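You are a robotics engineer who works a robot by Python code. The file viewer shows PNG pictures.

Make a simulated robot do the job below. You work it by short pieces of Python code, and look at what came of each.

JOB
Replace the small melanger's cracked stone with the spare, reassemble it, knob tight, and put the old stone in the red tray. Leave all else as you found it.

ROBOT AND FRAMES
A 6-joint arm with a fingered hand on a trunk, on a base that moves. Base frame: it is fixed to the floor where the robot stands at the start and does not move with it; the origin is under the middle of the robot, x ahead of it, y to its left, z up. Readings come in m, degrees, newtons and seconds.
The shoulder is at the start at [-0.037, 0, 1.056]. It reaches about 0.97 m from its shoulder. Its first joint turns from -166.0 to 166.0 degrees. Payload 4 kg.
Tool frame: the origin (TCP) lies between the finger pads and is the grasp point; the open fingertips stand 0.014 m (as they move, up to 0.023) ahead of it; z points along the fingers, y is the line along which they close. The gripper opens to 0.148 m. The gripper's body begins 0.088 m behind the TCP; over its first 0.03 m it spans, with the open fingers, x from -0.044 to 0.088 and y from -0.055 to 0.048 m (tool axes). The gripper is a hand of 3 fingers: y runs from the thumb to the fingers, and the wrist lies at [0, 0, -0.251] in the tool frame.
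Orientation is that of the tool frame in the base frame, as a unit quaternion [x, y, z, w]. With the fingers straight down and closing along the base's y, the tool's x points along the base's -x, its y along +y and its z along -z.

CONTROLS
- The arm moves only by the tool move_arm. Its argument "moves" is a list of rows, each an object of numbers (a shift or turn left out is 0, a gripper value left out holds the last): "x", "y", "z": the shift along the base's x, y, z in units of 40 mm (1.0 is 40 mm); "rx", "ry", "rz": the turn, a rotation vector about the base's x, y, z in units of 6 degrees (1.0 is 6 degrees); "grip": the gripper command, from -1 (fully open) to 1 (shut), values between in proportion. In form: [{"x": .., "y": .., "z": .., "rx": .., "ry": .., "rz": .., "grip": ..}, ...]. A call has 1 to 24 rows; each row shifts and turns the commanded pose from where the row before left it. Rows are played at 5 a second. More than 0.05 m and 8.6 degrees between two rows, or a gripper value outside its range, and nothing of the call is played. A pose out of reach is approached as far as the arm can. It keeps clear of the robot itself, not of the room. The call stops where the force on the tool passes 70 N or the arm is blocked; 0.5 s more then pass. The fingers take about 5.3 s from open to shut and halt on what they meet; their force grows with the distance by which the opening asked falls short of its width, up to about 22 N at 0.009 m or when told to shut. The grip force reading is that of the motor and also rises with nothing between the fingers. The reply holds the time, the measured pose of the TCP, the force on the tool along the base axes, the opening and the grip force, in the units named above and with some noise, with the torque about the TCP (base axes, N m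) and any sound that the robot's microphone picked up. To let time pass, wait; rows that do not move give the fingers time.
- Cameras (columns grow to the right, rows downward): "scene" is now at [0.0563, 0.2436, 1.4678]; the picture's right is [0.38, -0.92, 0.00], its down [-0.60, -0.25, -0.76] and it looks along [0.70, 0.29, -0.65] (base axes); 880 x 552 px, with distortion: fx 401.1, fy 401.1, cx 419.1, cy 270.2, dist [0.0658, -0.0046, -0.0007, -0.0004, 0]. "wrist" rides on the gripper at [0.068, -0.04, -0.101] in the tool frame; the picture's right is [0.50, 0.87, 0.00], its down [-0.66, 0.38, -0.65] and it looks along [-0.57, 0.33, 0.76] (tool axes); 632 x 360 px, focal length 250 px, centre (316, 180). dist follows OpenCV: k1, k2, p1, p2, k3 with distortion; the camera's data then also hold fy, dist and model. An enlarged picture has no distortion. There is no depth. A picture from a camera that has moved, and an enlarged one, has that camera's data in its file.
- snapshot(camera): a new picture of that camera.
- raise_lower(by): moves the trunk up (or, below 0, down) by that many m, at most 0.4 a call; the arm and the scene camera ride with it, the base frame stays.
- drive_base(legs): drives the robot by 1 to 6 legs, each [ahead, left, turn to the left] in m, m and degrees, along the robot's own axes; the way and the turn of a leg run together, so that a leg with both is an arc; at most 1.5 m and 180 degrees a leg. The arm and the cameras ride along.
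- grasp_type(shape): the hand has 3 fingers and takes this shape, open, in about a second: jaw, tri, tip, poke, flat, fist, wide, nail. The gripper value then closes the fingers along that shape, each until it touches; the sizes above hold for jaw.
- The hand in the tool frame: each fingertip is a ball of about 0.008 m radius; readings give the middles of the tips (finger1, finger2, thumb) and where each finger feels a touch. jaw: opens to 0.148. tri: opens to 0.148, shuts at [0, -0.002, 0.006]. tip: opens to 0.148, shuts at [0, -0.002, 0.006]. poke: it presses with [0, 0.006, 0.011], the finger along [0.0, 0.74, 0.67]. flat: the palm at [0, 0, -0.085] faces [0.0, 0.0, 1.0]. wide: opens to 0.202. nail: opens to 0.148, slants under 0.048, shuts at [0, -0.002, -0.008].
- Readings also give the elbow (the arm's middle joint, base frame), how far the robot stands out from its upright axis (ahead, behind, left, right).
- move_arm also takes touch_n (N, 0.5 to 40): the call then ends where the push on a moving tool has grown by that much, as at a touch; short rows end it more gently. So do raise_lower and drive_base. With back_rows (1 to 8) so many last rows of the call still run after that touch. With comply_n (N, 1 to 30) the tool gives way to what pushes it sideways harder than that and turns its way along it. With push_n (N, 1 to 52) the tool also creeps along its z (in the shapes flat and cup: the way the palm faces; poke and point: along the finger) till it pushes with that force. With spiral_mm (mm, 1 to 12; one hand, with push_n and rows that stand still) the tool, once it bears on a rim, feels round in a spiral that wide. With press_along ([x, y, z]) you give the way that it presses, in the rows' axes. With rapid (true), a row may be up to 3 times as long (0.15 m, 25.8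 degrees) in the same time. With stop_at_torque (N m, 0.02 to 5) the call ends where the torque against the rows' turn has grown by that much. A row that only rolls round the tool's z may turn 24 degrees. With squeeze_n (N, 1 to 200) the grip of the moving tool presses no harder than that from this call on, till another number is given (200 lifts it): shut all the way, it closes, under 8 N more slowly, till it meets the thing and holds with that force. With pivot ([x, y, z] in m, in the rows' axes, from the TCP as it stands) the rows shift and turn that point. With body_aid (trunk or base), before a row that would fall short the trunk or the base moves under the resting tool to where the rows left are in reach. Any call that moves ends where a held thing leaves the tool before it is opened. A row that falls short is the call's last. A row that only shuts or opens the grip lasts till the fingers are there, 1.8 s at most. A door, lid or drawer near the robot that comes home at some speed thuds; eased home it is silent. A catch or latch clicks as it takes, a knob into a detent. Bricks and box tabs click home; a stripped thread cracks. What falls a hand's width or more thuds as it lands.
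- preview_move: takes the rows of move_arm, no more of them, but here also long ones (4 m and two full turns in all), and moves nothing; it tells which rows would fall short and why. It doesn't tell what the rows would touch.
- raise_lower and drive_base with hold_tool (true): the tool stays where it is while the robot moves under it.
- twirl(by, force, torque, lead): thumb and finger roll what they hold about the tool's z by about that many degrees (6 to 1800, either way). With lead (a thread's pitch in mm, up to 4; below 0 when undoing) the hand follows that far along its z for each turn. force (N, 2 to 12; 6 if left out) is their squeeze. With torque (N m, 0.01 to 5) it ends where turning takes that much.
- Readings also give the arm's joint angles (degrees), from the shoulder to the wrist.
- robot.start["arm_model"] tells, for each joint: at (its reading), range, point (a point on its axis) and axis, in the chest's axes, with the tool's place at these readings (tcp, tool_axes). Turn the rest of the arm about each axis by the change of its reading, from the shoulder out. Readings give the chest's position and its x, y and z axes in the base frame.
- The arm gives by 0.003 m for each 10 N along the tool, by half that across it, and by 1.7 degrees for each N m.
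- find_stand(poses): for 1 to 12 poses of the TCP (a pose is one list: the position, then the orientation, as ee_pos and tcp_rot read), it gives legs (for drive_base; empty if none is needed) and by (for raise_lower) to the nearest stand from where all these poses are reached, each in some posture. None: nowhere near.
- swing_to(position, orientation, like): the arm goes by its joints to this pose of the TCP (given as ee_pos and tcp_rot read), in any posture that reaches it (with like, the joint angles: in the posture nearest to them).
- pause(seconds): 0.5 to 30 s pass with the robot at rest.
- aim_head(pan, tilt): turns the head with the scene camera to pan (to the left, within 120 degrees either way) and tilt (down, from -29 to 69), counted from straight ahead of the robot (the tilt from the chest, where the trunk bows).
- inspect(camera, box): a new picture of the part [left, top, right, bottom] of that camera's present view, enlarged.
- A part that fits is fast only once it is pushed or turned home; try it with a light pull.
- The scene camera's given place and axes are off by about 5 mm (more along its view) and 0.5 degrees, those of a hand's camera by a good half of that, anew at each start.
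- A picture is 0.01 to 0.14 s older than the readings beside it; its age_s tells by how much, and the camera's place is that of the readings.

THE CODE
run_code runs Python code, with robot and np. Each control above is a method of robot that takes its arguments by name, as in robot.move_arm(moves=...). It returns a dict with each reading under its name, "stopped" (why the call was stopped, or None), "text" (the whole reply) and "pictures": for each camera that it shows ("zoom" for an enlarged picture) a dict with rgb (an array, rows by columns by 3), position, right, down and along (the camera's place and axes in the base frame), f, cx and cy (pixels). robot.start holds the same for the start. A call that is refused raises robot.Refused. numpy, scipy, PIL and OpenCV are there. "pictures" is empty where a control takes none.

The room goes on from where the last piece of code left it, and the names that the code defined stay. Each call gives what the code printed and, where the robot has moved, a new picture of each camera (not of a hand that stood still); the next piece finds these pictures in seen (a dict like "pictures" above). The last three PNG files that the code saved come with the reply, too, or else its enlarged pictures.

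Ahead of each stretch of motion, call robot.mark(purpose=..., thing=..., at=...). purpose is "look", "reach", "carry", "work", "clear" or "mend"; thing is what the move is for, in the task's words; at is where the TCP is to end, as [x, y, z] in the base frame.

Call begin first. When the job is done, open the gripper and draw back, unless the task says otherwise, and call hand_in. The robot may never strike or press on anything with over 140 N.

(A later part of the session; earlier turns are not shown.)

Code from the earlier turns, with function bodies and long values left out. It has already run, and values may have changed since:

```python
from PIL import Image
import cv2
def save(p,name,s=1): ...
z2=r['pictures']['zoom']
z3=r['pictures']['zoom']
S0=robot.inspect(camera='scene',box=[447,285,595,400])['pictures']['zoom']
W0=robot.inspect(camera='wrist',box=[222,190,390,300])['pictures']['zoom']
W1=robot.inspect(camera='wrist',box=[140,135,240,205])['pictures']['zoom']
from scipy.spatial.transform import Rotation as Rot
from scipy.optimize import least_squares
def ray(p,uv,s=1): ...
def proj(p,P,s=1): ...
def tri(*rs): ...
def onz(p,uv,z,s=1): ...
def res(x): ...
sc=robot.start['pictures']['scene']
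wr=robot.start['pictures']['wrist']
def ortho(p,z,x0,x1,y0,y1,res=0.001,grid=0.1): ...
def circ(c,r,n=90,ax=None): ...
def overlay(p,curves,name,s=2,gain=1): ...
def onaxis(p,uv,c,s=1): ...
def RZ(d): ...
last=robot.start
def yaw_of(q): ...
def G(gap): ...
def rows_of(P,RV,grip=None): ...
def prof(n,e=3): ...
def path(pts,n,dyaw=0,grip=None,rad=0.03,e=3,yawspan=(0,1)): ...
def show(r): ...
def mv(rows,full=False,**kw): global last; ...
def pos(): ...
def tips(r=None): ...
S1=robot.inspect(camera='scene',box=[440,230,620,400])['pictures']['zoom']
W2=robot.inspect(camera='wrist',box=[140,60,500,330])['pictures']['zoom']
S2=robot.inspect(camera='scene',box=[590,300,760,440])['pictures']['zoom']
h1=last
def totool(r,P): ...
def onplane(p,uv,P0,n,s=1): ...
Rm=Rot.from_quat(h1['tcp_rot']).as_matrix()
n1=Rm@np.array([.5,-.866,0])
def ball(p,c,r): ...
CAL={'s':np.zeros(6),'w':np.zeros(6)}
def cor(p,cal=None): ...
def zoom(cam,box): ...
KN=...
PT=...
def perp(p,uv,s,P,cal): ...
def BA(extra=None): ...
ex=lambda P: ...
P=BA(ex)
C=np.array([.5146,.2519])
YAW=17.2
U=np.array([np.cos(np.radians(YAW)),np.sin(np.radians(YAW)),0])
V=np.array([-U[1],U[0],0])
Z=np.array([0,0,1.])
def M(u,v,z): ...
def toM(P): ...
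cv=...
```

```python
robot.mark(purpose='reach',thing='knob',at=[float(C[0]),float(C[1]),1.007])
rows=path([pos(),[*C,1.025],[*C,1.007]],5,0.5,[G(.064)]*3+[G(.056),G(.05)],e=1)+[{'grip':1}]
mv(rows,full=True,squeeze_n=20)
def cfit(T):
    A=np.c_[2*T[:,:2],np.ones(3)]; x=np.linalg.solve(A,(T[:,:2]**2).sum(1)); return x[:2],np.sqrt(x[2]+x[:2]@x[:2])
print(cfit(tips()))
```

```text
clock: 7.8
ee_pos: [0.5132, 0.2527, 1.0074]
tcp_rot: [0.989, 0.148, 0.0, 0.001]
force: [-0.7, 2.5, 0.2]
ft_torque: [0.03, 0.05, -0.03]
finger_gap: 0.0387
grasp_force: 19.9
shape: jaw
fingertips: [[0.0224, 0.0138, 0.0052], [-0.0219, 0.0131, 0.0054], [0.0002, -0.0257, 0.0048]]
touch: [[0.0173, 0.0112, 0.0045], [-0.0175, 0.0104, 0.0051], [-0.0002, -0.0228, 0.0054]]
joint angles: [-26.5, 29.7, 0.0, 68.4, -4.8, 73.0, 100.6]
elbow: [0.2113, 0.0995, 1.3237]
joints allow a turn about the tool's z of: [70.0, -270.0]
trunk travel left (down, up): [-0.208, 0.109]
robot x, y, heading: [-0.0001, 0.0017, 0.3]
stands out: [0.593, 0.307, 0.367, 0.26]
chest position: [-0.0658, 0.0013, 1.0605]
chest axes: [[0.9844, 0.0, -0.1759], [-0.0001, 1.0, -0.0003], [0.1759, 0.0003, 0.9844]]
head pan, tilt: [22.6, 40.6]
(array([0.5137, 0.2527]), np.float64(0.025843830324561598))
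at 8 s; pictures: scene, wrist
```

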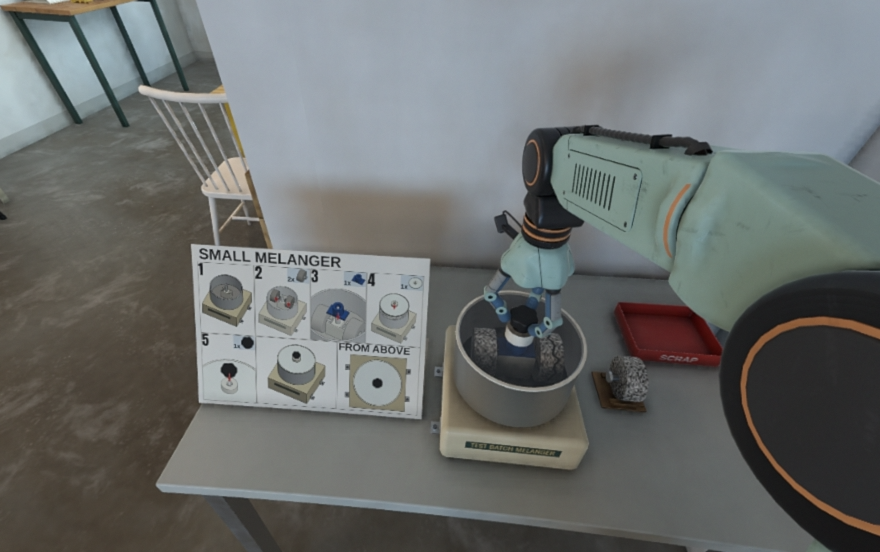

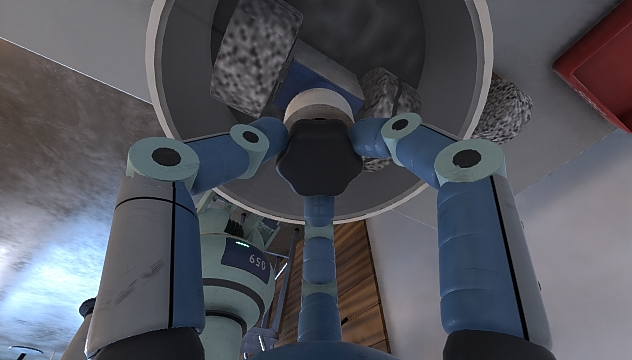

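```python
h2=last; W3=zoom('wrist',[140,60,500,330]); S3=zoom('scene',[447,270,595,385])
robot.mark(purpose='work',thing='knob',at=[.5137,.2527,1.009])
def turn(deg,grip=None,first=(8,16),step=22,tail=(12,)):
    s=np.sign(deg); mid=abs(deg)-sum(first)-sum(tail); n=int(np.ceil(mid/step))
    rows=[{'rz':float(s*a/6)} for a in list(first)+[mid/n]*n+list(tail)]
    if grip is not None:
        for r in rows: r['grip']=grip
    return rows
mv(turn(240,first=(5,10,16)),full=True,push_n=2,press_along=[0,0,1],stop_at_torque=1.8)
print(cfit(tips()))
save(zoom('wrist',[220,60,420,220]),'a.png',2)
```

```text
clock: 10.9
ee_pos: [0.5155, 0.2506, 1.0085]
tcp_rot: [-0.622, 0.783, 0.002, -0.002]
force: [-0.8, -1.1, -1.2]
ft_torque: [-0.06, 0.0, -0.02]
finger_gap: 0.0387
grasp_force: 19.7
shape: jaw
fingertips: [[0.0224, 0.0138, 0.0052], [-0.0219, 0.0131, 0.0054], [0.0002, -0.0257, 0.0048]]
touch: [[0.0167, 0.0114, 0.0055], [-0.0184, 0.0108, 0.0053], [0.0006, -0.0204, 0.0055]]
joint angles: [-26.4, 29.8, 0.0, 68.0, -4.6, 73.4, -139.5]
elbow: [0.2102, 0.095, 1.3231]
joints allow a turn about the tool's z of: [310.0, -30.0]
trunk travel left (down, up): [-0.208, 0.109]
robot x, y, heading: [-0.0001, 0.0017, 0.3]
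stands out: [0.583, 0.307, 0.367, 0.26]
chest position: [-0.0657, 0.001, 1.0605]
chest axes: [[0.9844, 0.0, -0.1759], [0.0, 1.0, 0.0], [0.1759, 0.0, 0.9844]]
head pan, tilt: [22.6, 40.6]
(array([0.5152, 0.2502]), np.float64(0.02584420507544844))
at 11 s; pictures: scene, wrist, a.png
```

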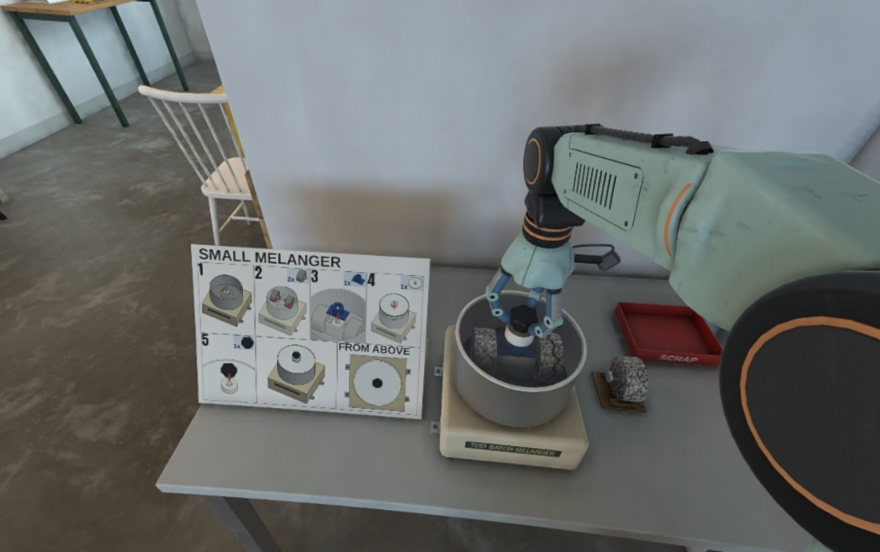

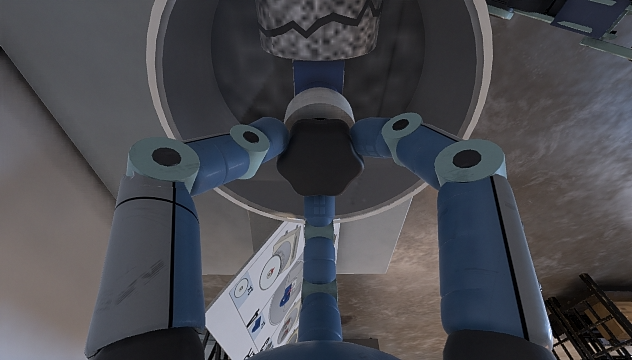

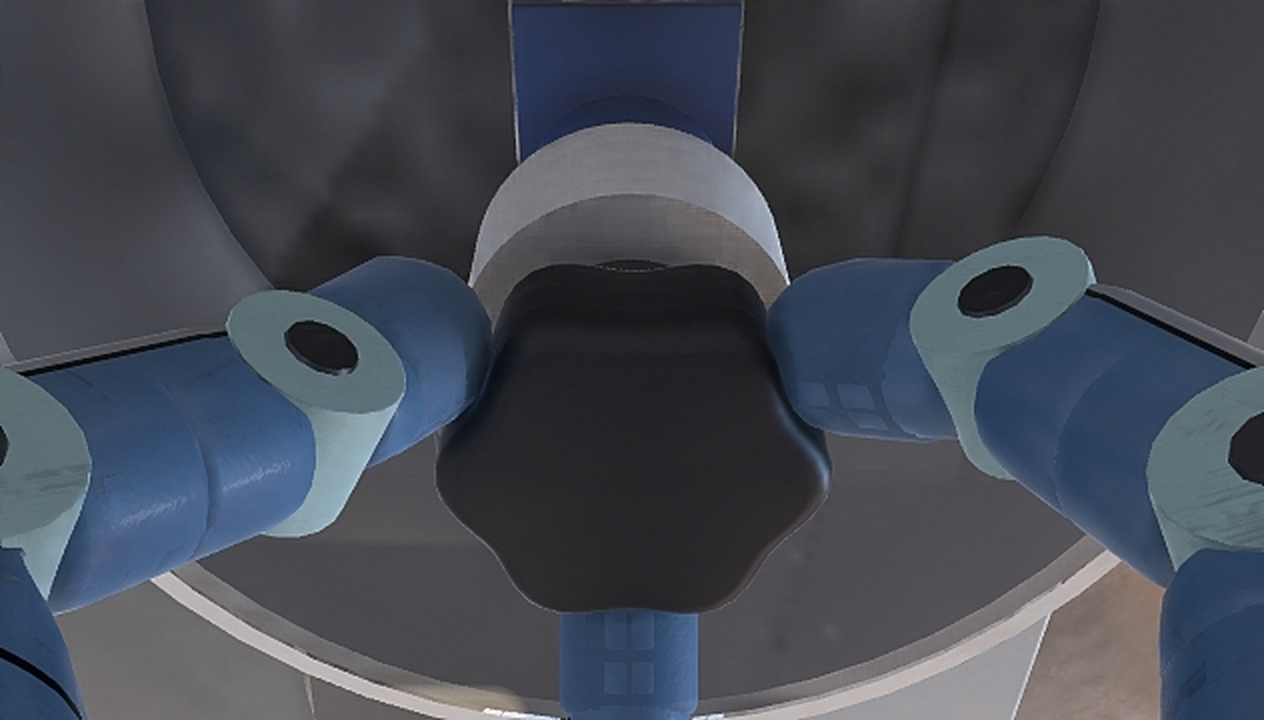

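```python
h3=last; W4=zoom('wrist',[140,0,500,230]); total=240
def regrip(deg,dz=0):
    return mv([{'grip':G(.055)}]+turn(deg,first=(14,),step=23,tail=(14,))+[{'grip':1}])
regrip(-300); print(cfit(tips()))
mv(turn(300),push_n=2,press_along=[0,0,1],stop_at_torque=1.5); total+=300
print(cfit(tips()))
save(zoom('scene',[480,285,570,360]),'a.png',1.5)
```

```text
{'stopped': None, 'clock': 16.3, 'ee_pos': [0.5138, 0.2518, 1.0106], 'force': [-0.6, 0.6, 0.2], 'ft_torque': [0.01, 0.0, 0.05], 'finger_gap': 0.038, 'grasp_force': 13.8, 'joint angles': [-26.4, 29.7, 0.0, 68.1, -4.6, 73.3, 160.3]} yaw 137.1
(array([0.5122, 0.2518]), np.float64(0.026804462148055902))
{'stopped': None, 'clock': 19.8, 'ee_pos': [0.514, 0.2524, 1.0105], 'force': [-1.0, -0.2, -2.8], 'ft_torque': [0.01, -0.01, -0.03], 'finger_gap': 0.0381, 'grasp_force': 20.0, 'joint angles': [-26.5, 29.4, 0.0, 68.4, -4.7, 73.2, -139.8]} yaw 77.2
(array([0.5131, 0.2543]), np.float64(0.025542681314118406))
at 20 s; pictures: scene, wrist, a.png
```

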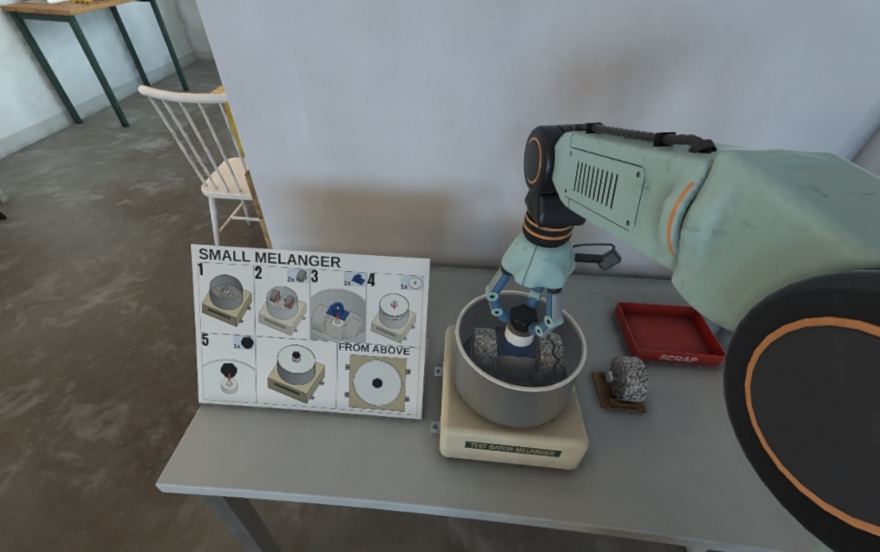

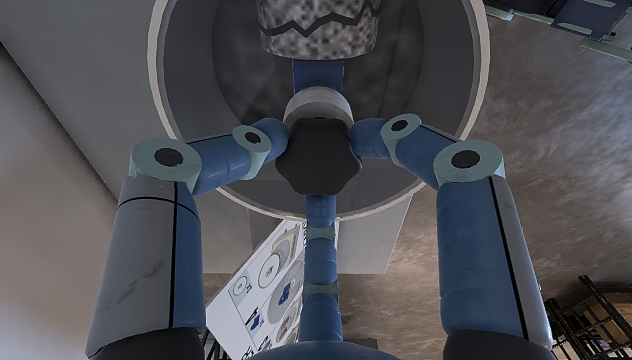

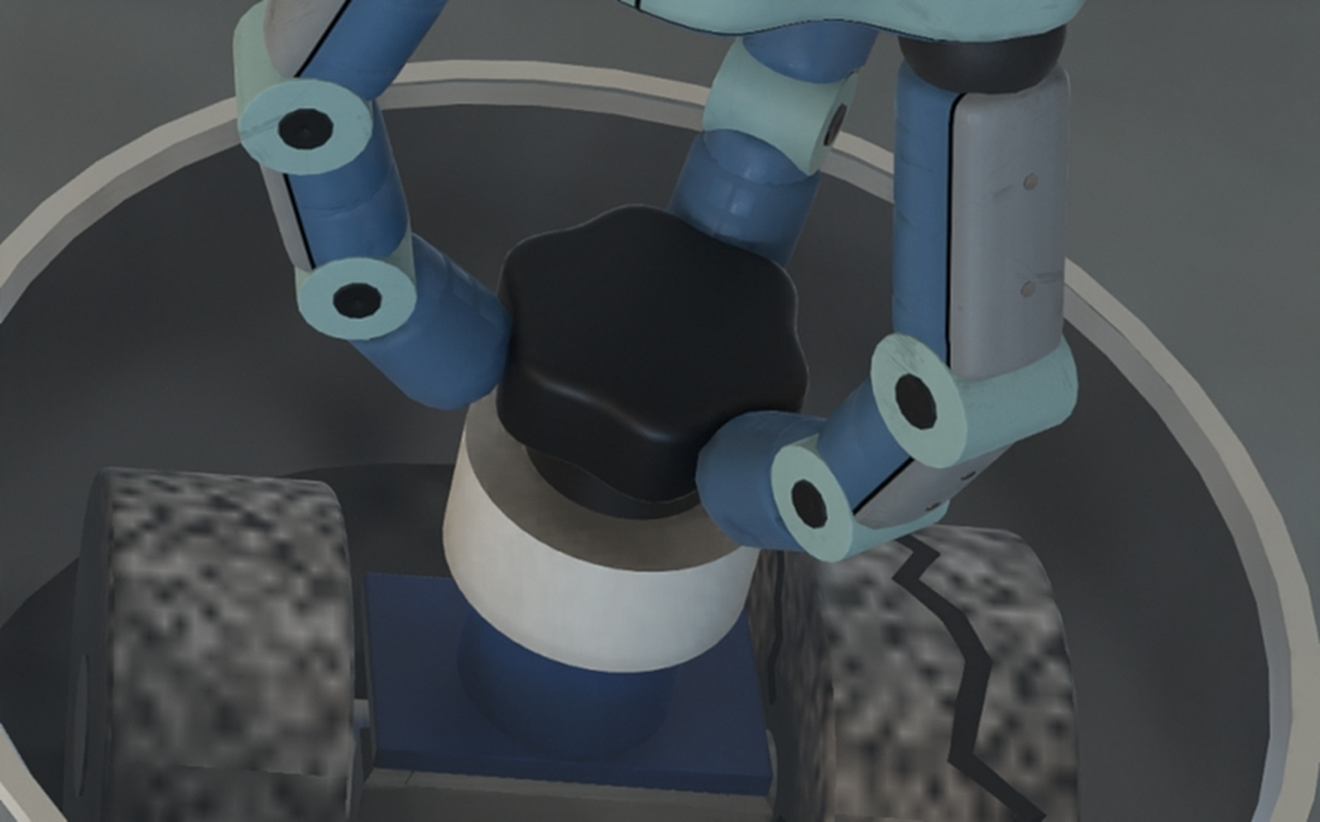

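```python
def knobtop(p=None):
    p=p or zoom('scene',[480,285,570,360]); q=cor(p)
    g=cv2.GaussianBlur(np.asarray(p['rgb']).astype(np.float32).mean(2),(0,0),1)
    from scipy.ndimage import map_coordinates
    zs=np.arange(.974,.996,.0001)
    uv=proj(q,np.array([[C[0]-.014,C[1],z] for z in zs])); val=map_coordinates(g,[uv[:,1],uv[:,0]],order=1)
    m=zs>.978; d=np.gradient(val); return zs[m][np.argmin(d[m])]
print('neck bottom',knobtop(S0),knobtop())
regrip(-300); print(cfit(tips()))
mv(turn(300),push_n=2,press_along=[0,0,1],stop_at_torque=1.5); total+=300
print(cfit(tips()),knobtop())
save(zoom('scene',[480,285,570,360]),'a.png',1.5)
```

```text
neck bottom 0.982699999999999 0.9845999999999988
{'stopped': None, 'clock': 25.4, 'ee_pos': [0.5137, 0.2519, 1.0121], 'force': [-0.4, -1.4, 0.6], 'ft_torque': [-0.02, -0.01, 0.01], 'finger_gap': 0.0391, 'grasp_force': 18.1, 'joint angles': [-26.5, 29.4, 0.0, 68.2, -4.7, 73.3, 160.6]} yaw 136.8
(array([0.5138, 0.2514]), np.float64(0.025803510488664853))
{'stopped': None, 'clock': 28.9, 'ee_pos': [0.5139, 0.2516, 1.0126], 'force': [-2.1, -1.0, -0.8], 'ft_torque': [0.0, 0.07, -0.01], 'finger_gap': 0.0386, 'grasp_force': 21.1, 'joint angles': [-26.5, 29.6, 0.0, 67.7, -4.7, 73.9, -139.5]} yaw 77.0
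(array([0.5129, 0.2515]), np.float64(0.025621851883969333)) 0.9853999999999987
at 29 s; pictures: scene, wrist, a.png
```

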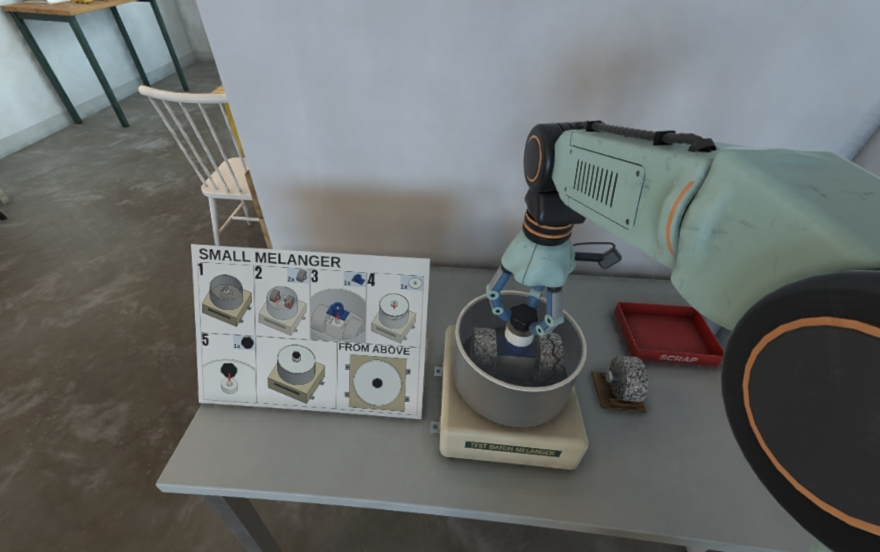

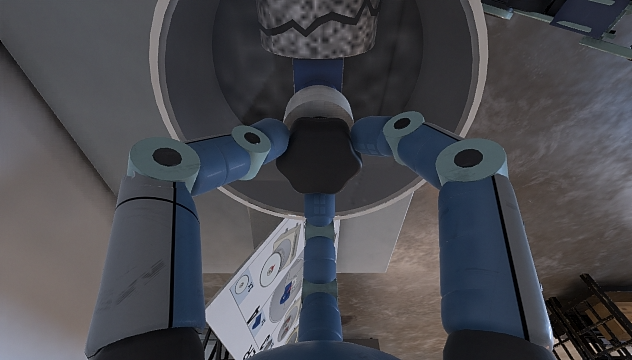

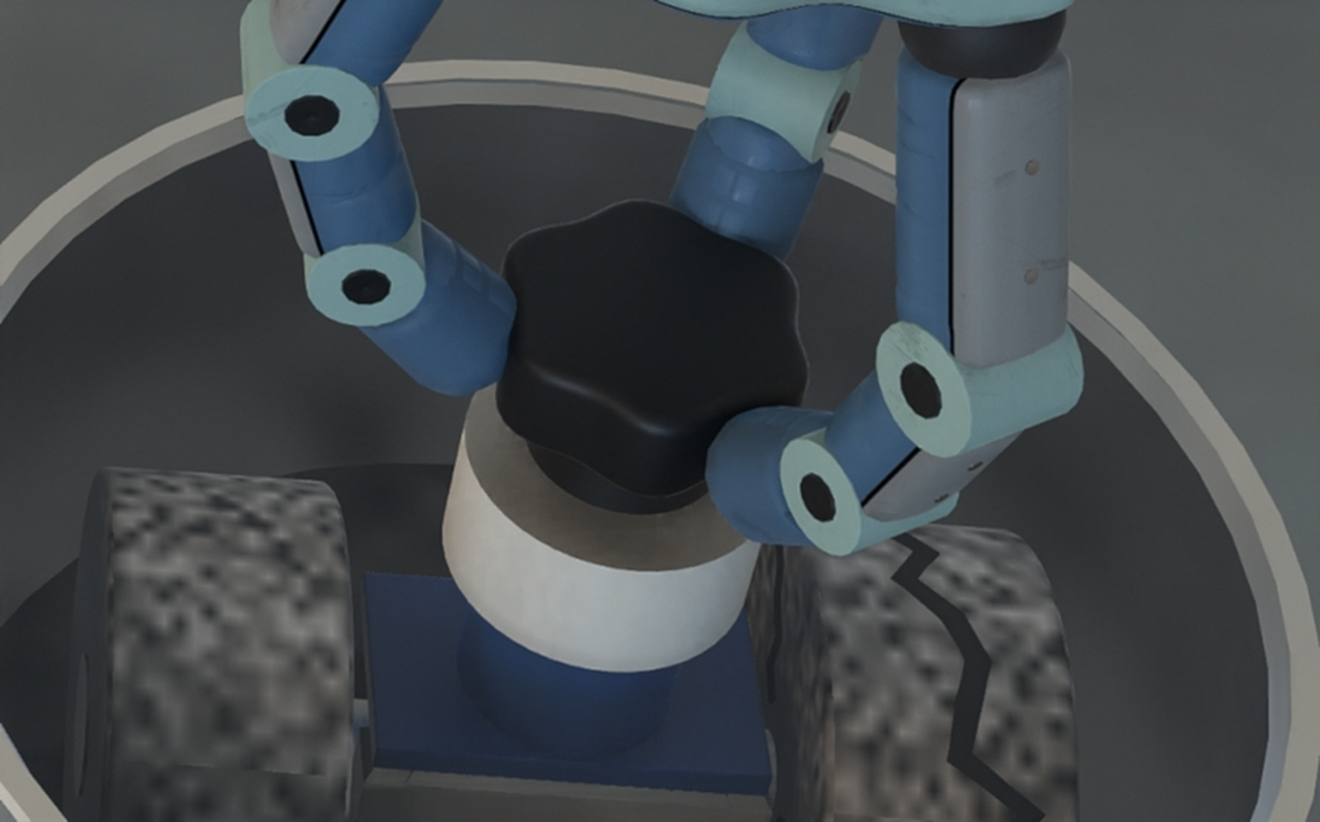

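```python
def regrip(deg,dz=0):
    rows=turn(deg,first=(8,18),step=23,tail=(14,)); rows[0]['z']=float(dz/.04)
    return mv([{'grip':G(.055)}]+rows+[{'grip':1}])
regrip(-300,-.0035); print(cfit(tips()))
mv(turn(300),push_n=2,press_along=[0,0,1],stop_at_torque=1.5); total+=300
print(cfit(tips()),knobtop())
save(zoom('scene',[480,285,570,360]),'a.png',1.5)
```

```text
{'stopped': None, 'clock': 34.6, 'ee_pos': [0.5128, 0.2531, 1.0087], 'force': [-0.2, 2.7, -0.3], 'ft_torque': [0.05, -0.04, 0.01], 'finger_gap': 0.0384, 'grasp_force': 14.1, 'joint angles': [-26.5, 29.6, 0.0, 68.3, -4.6, 73.2, 160.4]} yaw 137.2
(array([0.5134, 0.2529]), np.float64(0.02589367969893234))
{'stopped': None, 'clock': 38.1, 'ee_pos': [0.5142, 0.2532, 1.0095], 'force': [0.7, 0.5, -1.9], 'ft_torque': [-0.05, -0.03, -0.04], 'finger_gap': 0.0378, 'grasp_force': 20.2, 'joint angles': [-26.6, 29.4, 0.0, 68.4, -4.7, 73.0, -139.5]} yaw 77.0
(array([0.5147, 0.2515]), np.float64(0.025360556603380262)) 0.9865999999999986
at 38 s; pictures: scene, wrist, a.png
```

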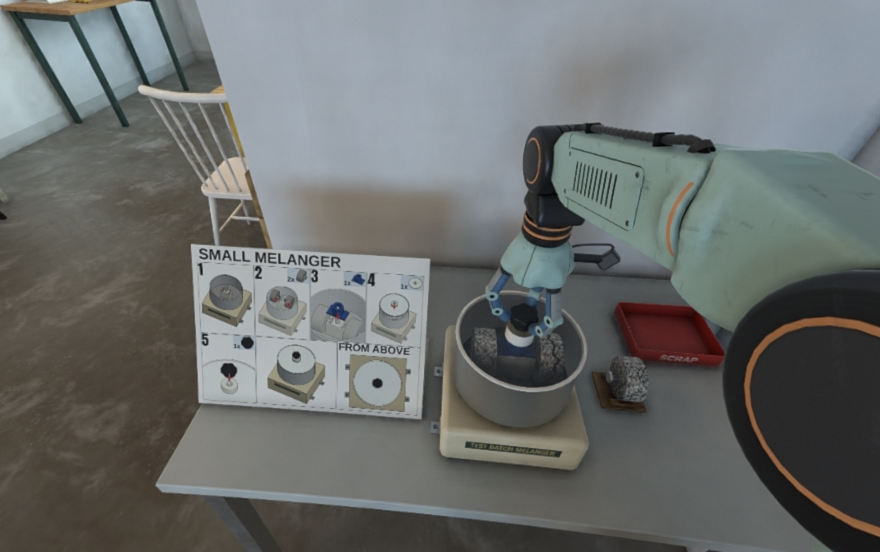

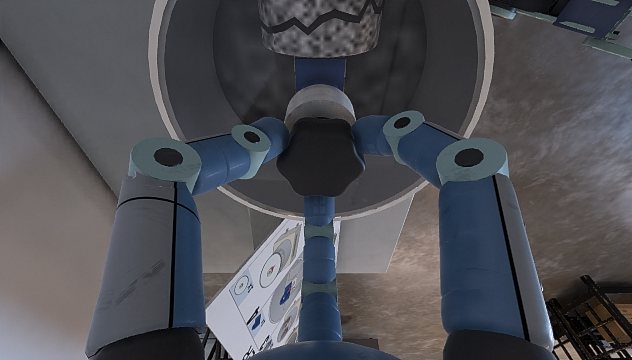

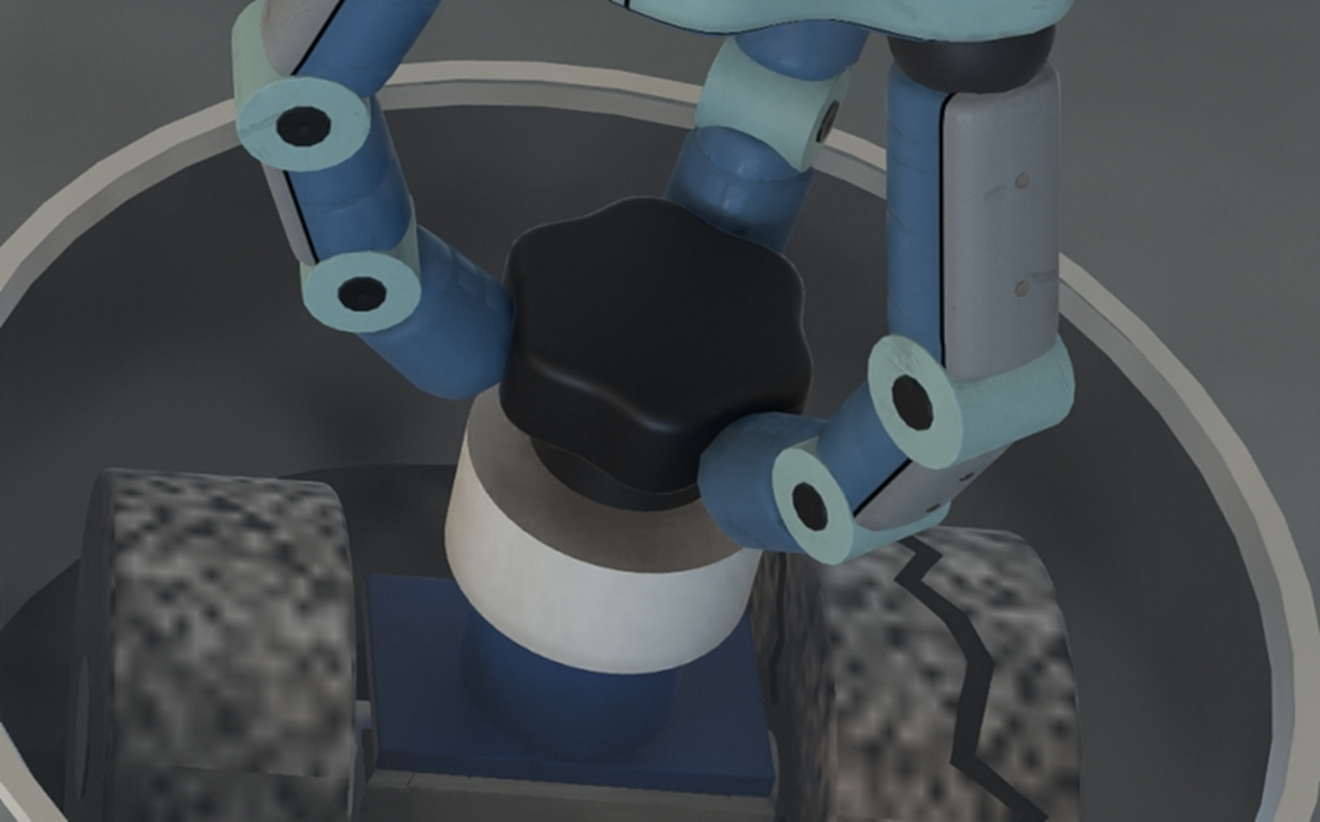

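```python
for k in range(2):
    dz=(knobtop()+.0235)-(pos()[2]+.001)
    regrip(-300,float(np.clip(dz,-.002,.001))); z0=pos()[2]; print(cfit(tips()))
    mv(turn(300),push_n=2,press_along=[0,0,1],stop_at_torque=1.5); total+=300
    print(total,cfit(tips()),knobtop(),pos()[2]-z0)
    if last['stopped'] or pos()[2]-z0>.002: break
print(last['text'])
save(zoom('scene',[480,275,570,360]),'a.png',1.5)
```

```text
{'stopped': None, 'clock': 44.0, 'ee_pos': [0.5127, 0.2521, 1.0116], 'force': [0.4, 0.4, -0.2], 'ft_torque': [-0.04, 0.0, 0.03], 'finger_gap': 0.0383, 'grasp_force': 14.1, 'joint angles': [-26.4, 29.3, 0.0, 68.5, -4.4, 73.1, 160.4]} yaw 136.9
(array([0.5125, 0.2525]), np.float64(0.025962231932705054))
{'stopped': None, 'clock': 47.4, 'ee_pos': [0.5138, 0.253, 1.0115], 'force': [2.3, 0.5, -0.1], 'ft_torque': [-0.01, -0.07, -0.03], 'finger_gap': 0.0369, 'grasp_force': 20.4, 'joint angles': [-26.6, 29.3, 0.0, 68.3, -4.7, 73.4, -139.3]} yaw 76.9
1440 (array([0.5147, 0.253 ]), np.float64(0.025264987977078025)) 0.9876999999999985 -9.999999999998899e-05
{'stopped': None, 'clock': 53.5, 'ee_pos': [0.5122, 0.2529, 1.011], 'force': [0.0, 0.0, -0.9], 'ft_torque': [-0.05, 0.0, 0.0], 'finger_gap': 0.0395, 'grasp_force': 14.3, 'joint angles': [-26.5, 29.1, 0.0, 68.8, -4.4, 73.0, 160.7]} yaw 136.7
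(array([0.5144, 0.2521]), np.float64(0.02628235717572953))
{'stopped': None, 'clock': 57.0, 'ee_pos': [0.5112, 0.2538, 1.0187], 'force': [-0.3, -0.4, 0.4], 'ft_torque': [0.0, 0.0, 0.02], 'finger_gap': 0.0398, 'grasp_force': 14.0, 'joint angles': [-26.6, 29.0, 0.0, 67.7, -4.5, 74.4, -139.3]} yaw 76.9
1740 (array([0.513 , 0.2512]), np.float64(0.025843633330853967)) 0.9955999999999976 0.00770000000000004
clock: 57.0
ee_pos: [0.5112, 0.2538, 1.0187]
tcp_rot: [-0.622, 0.783, 0.002, 0.0]
force: [-0.3, -0.4, 0.4]
ft_torque: [0.0, 0.0, 0.02]
finger_gap: 0.0398
grasp_force: 14.0
shape: jaw
fingertips: [[0.0235, 0.0122, 0.0049], [-0.0194, 0.0119, 0.0049], [-0.0002, -0.0281, 0.0047]]
touch: [[0.0187, 0.0103, 0.0045], [-0.0159, 0.0096, 0.0046], [-0.0007, -0.0224, 0.0055]]
joint angles: [-26.6, 29.0, 0.0, 67.7, -4.5, 74.4, -139.3]
elbow: [0.2043, 0.0942, 1.327]
joints allow a turn about the tool's z of: [310.0, -30.0]
trunk travel left (down, up): [-0.208, 0.109]
robot x, y, heading: [-0.0001, 0.0017, 0.3]
stands out: [0.582, 0.307, 0.367, 0.26]
chest position: [-0.0658, 0.0011, 1.0605]
chest axes: [[0.9844, 0.0, -0.1759], [0.0, 1.0, -0.0001], [0.1759, 0.0001, 0.9844]]
head pan, tilt: [22.6, 40.6]
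at 57 s; pictures: scene, wrist, a.png
```

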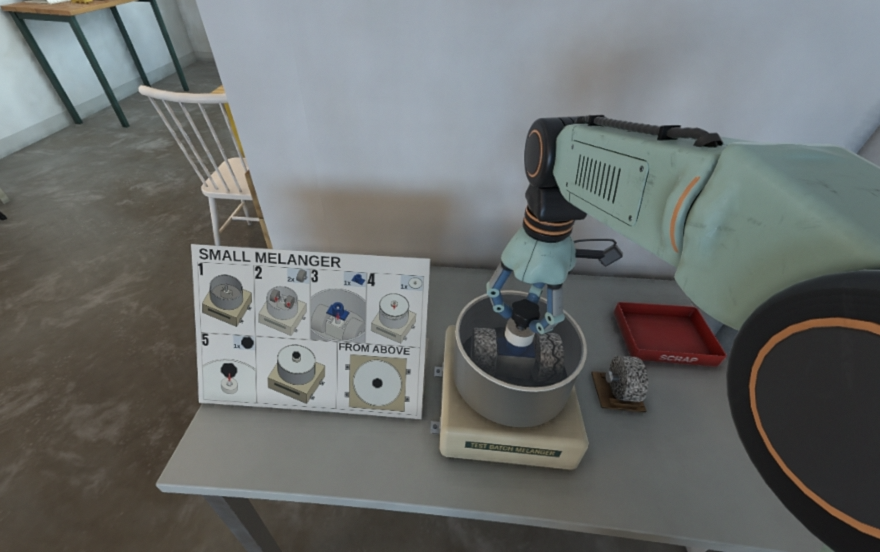

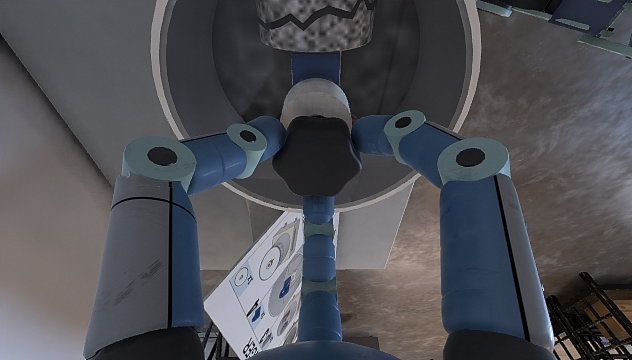

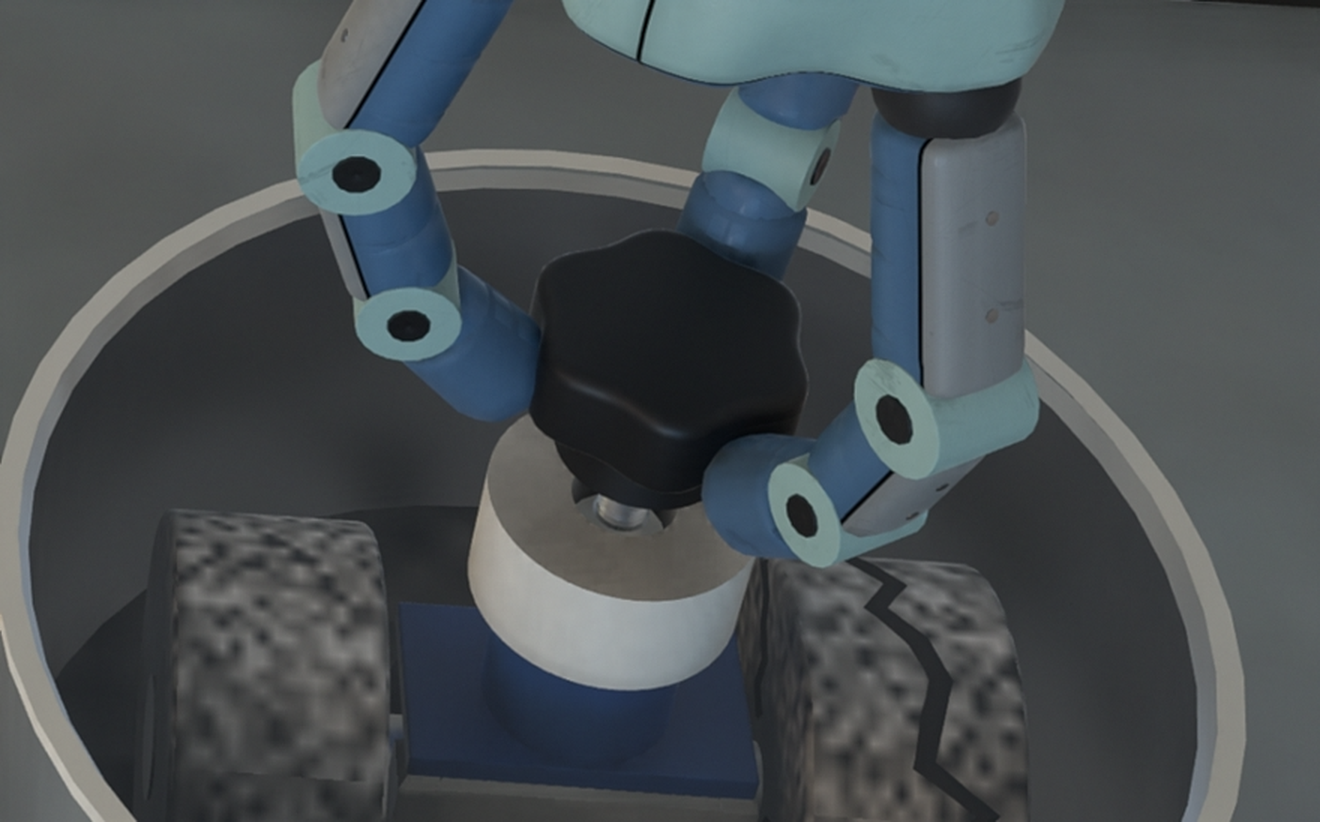

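```python
def orthoM(p,z,u0,u1,v0,v1,res=0.001,grid=0.1,gain=1):
    p=cor(p)
    xs=np.arange(u1,u0,-res); ys=np.arange(v1,v0,-res)
    X,Y=np.meshgrid(xs,ys,indexing='ij')
    P=np.array([*C,z])+np.outer(X.ravel(),U)+np.outer(Y.ravel(),V)
    uv=proj(p,P); behind=((P-p['position'])@p['along'])<0.02; uv[behind]=-10
    im=cv2.remap(np.asarray(p['rgb']).astype(np.uint8),uv[:,0].reshape(X.shape).astype(np.float32),uv[:,1].reshape(X.shape).astype(np.float32),cv2.INTER_CUBIC)
    im=(255*(im/255.)**(1/gain)).astype(np.uint8); g=im.copy()
    if grid:
        for x in np.arange(np.ceil(u0/grid)*grid,u1,grid):
            r=int(round((u1-x)/res)); cv2.line(g,(0,r),(im.shape[1],r),(255,255,0),1); cv2.putText(im,'%.3f'%x,(2,r-2),0,.45,(255,255,0))
        for y in np.arange(np.ceil(v0/grid)*grid,v1,grid):
            c=int(round((v1-y)/res)); cv2.line(g,(c,0),(c,im.shape[0]),(255,255,0),1); cv2.putText(im,'%.3f'%y,(c+2,12),0,.45,(255,255,0))
    return Image.fromarray(cv2.addWeighted(im,.75,g,.25,0))
def snap(cam):
    p=robot.snapshot(camera=cam)['pictures'][cam]; p['cam']=cam[0]; return p
sc2=snap('scene')
orthoM(sc2,.759,-.3,.5,-.65,.65).save('a.png'); orthoM(sc,.759,-.3,.5,-.65,.65).save('b.png')
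for uv in [(879,133),(838,168)]: print('room corner',toM(onplane(cor(sc),uv,M(.43,0,0),U)))
print('card top',toM(onplane(cor(sc),(431,259),M(0,.15,0),V)))
print(robot.find_stand(poses=[[.80,-.03,.82,*RZ(YAW).as_quat()]]))
```

```text
room corner [ 0.43   -0.6787  1.1272]
room corner [ 0.43   -0.6572  1.0558]
card top [0.123  0.15   1.0074]
{'stopped': None, 'text': 'legs: [[0.3, 0.075, 0.0]]\nby: -0.1', 'legs': [[0.3, 0.075, 0.0]], 'by': -0.1, 'pictures': {}}
at 57 s; pictures: scene, wrist, a.png, b.png
```

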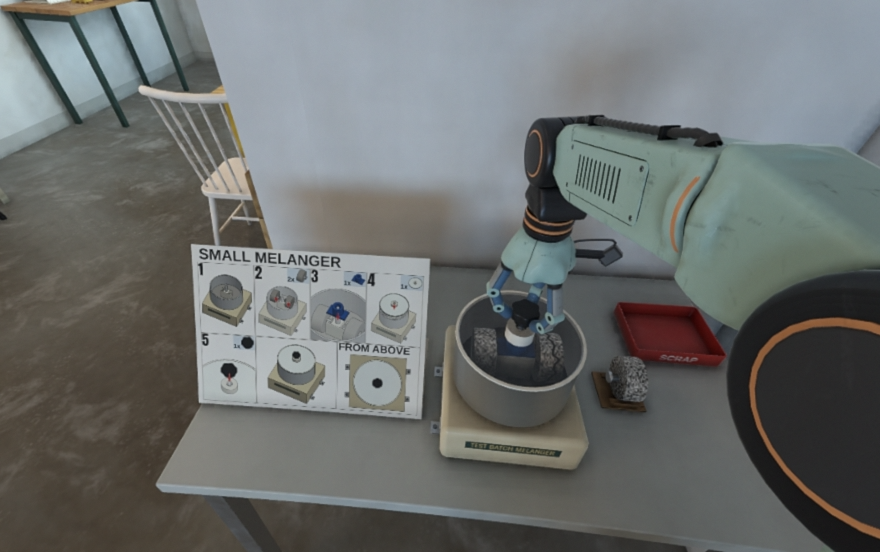

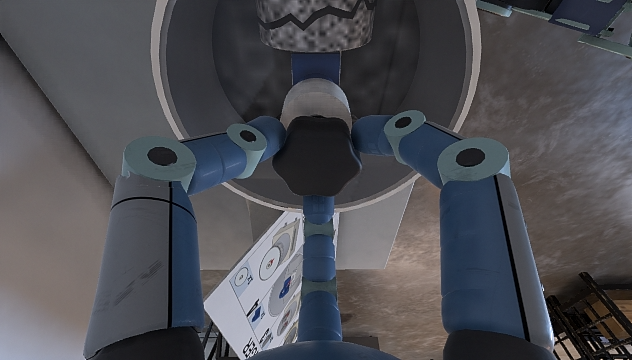

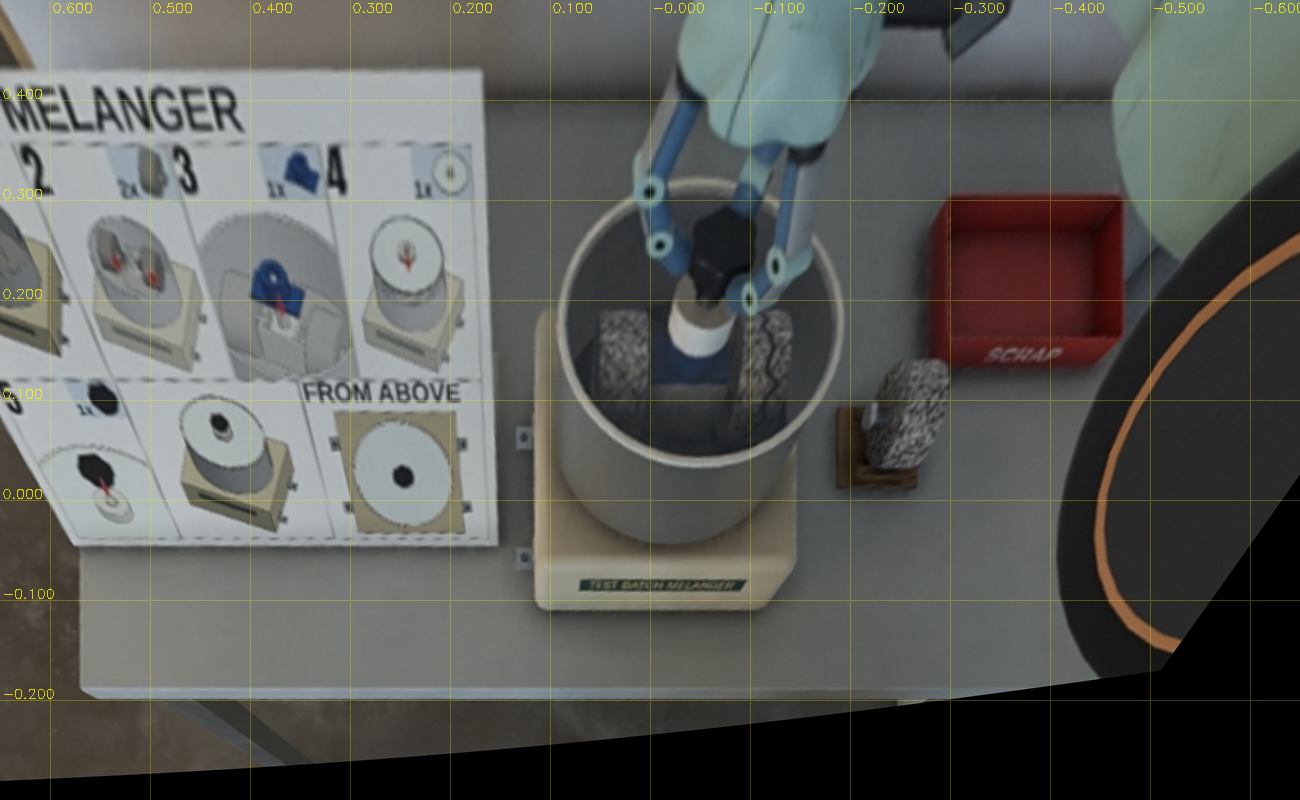

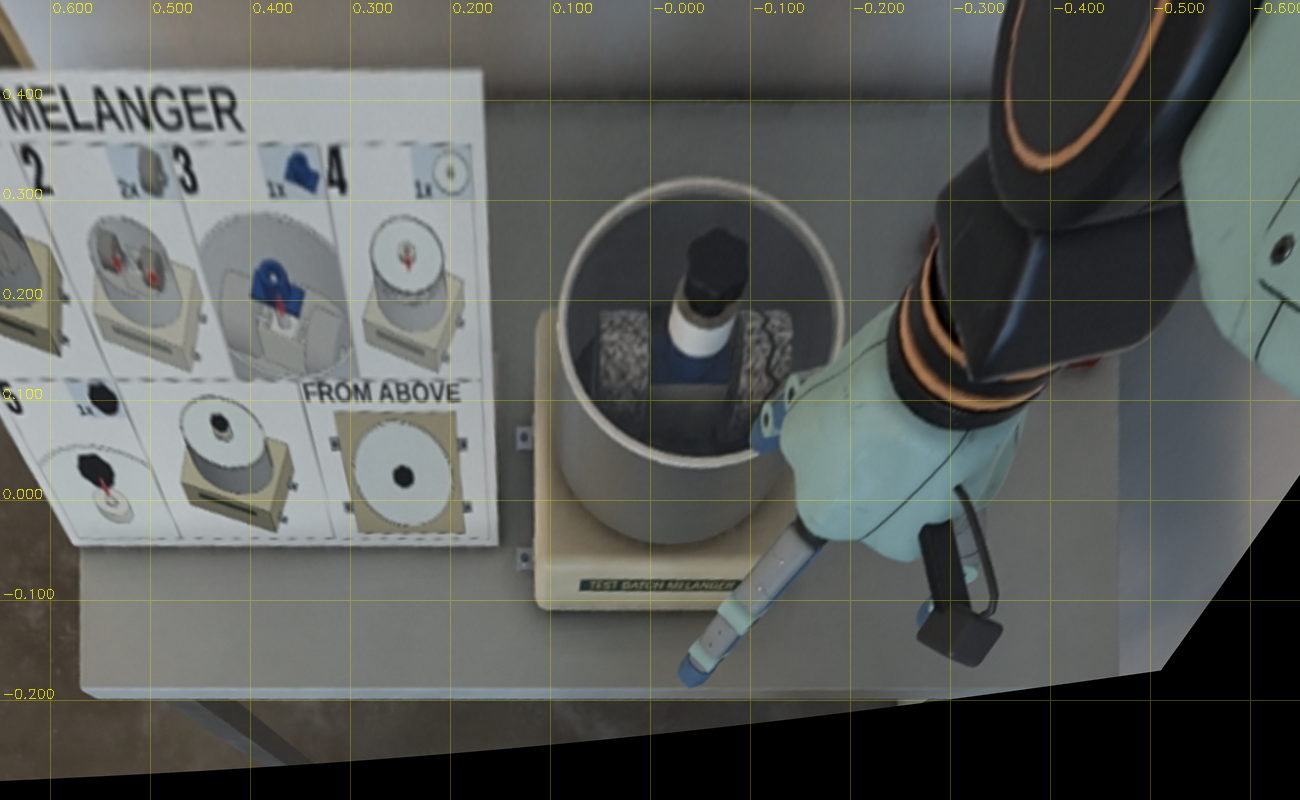

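```python
KP=M(-.125,.29,.782)
rows=path([pos(),pos()+[0,0,.045],M(-.12,.2,1.0),KP+[0,0,.12],KP+[0,0,.009]],20,-30,rad=.05)
pv=robot.preview_move(moves=rows)['text']; print(pv)
if pv.startswith('every'):
    robot.mark(purpose='carry',thing='knob',at=KP.tolist())
    mv(rows)
    if not last['stopped']:
        mv([{'z':-.003/.04}]*2+[{'z':-.0015/.04}]*7,touch_n=2.5,full=True)
    print(cfit(tips()))
```

```text
every row is in reach
fingertips at the last pose, as now bent (base frame): [[0.285, 0.483, 0.786], [0.315, 0.514, 0.786], [0.33, 0.472, 0.786]]
{'stopped': None, 'clock': 61.4, 'ee_pos': [0.3104, 0.4895, 0.7917], 'force': [1.1, 0.4, 0.1], 'ft_torque': [0.02, -0.02, -0.01], 'finger_gap': 0.0395, 'grasp_force': 14.6, 'joint angles': [-55.0, 47.2, 0.0, 80.2, -11.3, 47.3, -74.9]} yaw 47.1
clock: 63.0
ee_pos: [0.3106, 0.4922, 0.7837]
tcp_rot: [-0.4, 0.917, 0.0, 0.001]
force: [0.6, -0.1, 0.1]
ft_torque: [0.02, 0.02, -0.02]
finger_gap: 0.0403
grasp_force: 16.2
shape: jaw
fingertips: [[0.0237, 0.0132, 0.0042], [-0.0214, 0.0107, 0.0049], [-0.0002, -0.0281, 0.0047]]
touch: [[0.0203, 0.0105, 0.0052], [-0.0157, 0.0076, 0.0055], [-0.0004, -0.0229, 0.0044]]
joint angles: [-54.9, 48.2, 0.0, 79.6, -11.4, 46.7, -74.8]
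elbow: [0.1758, 0.2505, 1.242]
joints allow a turn about the tool's z of: [240.0, -90.0]
trunk travel left (down, up): [-0.208, 0.109]
robot x, y, heading: [-0.0001, 0.0017, 0.3]
stands out: [0.368, 0.307, 0.557, 0.26]
chest position: [-0.0659, 0.001, 1.0605]
chest axes: [[0.9844, 0.0, -0.1758], [0.0, 1.0, 0.0], [0.1758, 0.0, 0.9844]]
head pan, tilt: [22.6, 40.6]
stopped in row 6: the force on the tool changed by as much as was asked; the commanded pose now lies on the row's line, as far along as the tool got
(array([0.3106, 0.4896]), np.float64(0.026429227044436433))
at 63 s; pictures: scene, wrist
```

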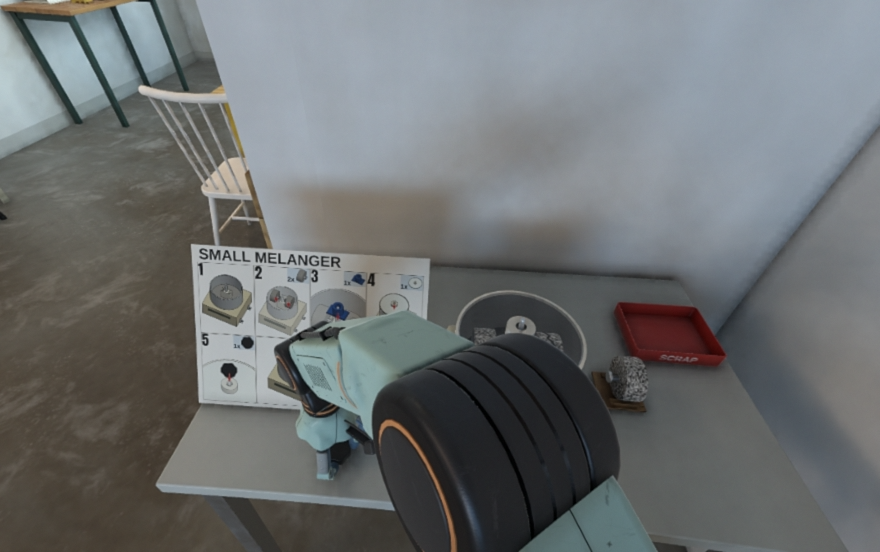

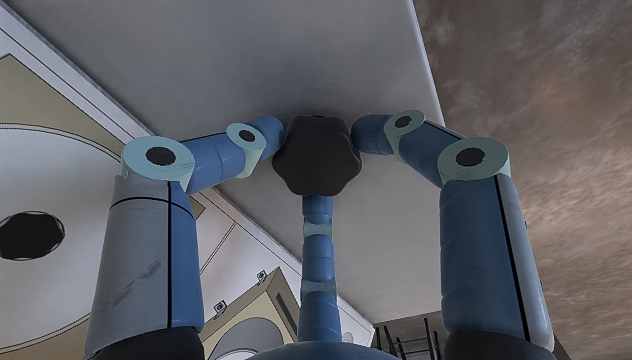

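```python
KNOB=np.array([.3106,.4896,.7837]); KYAW=47.1
r=robot.snapshot(camera='wrist'); print(r['text'], r['pictures']['wrist']['position'], robot.snapshot(camera='wrist')['pictures']['wrist']['position'])
sc3=snap('scene'); Ssp=zoom('scene',[575,345,675,420]); Str=zoom('scene',[600,290,740,380])
CA=np.array([.5138,.2522])
robot.mark(purpose='clear',thing='knob',at=(pos()+[0,0,.1]).tolist())
mv([{'grip':G(.064)}])
robot.mark(purpose='reach',thing='lid',at=[*CA.tolist(),.9795])
mv(path([pos(),pos()+[0,0,.12],M(-.12,.19,1.03),[*CA,1.04],[*CA,1.005]],18,0,rad=.05))
h4=last; W5=zoom('wrist',[220,40,420,200]); S5=zoom('scene',[480,285,570,360]); S5k=zoom('scene',[300,425,380,485])
cv=[circ([*C,.983],.022),circ([*C,.962],.022),circ([*C,.983],.008),circ([*C,.992],.004)]
overlay(cor(W5),cv,'a.png'); overlay(cor(S5),cv,'b.png',1.5); save(S5k,'c.png')
```

```text
taken [0.2931 0.4147 0.8827] [0.2931 0.4147 0.8827]
{'stopped': None, 'clock': 64.7, 'ee_pos': [0.3101, 0.492, 0.782], 'force': [-0.3, 0.4, 0.0], 'ft_torque': [-0.03, -0.02, 0.0], 'finger_gap': 0.0651, 'grasp_force': 0.1, 'joint angles': [-54.9, 48.3, 0.0, 79.7, -11.4, 46.6, -74.8]} yaw 47.1
{'stopped': None, 'clock': 68.8, 'ee_pos': [0.5139, 0.2501, 1.007], 'force': [-0.4, 0.8, 0.0], 'ft_torque': [-0.03, 0.0, 0.02], 'finger_gap': 0.0651, 'grasp_force': 0.1, 'joint angles': [-26.2, 29.7, 0.0, 68.5, -4.6, 72.8, -109.9]} yaw 47.1
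at 69 s; pictures: scene, wrist, a.png, b.png, c.png
```

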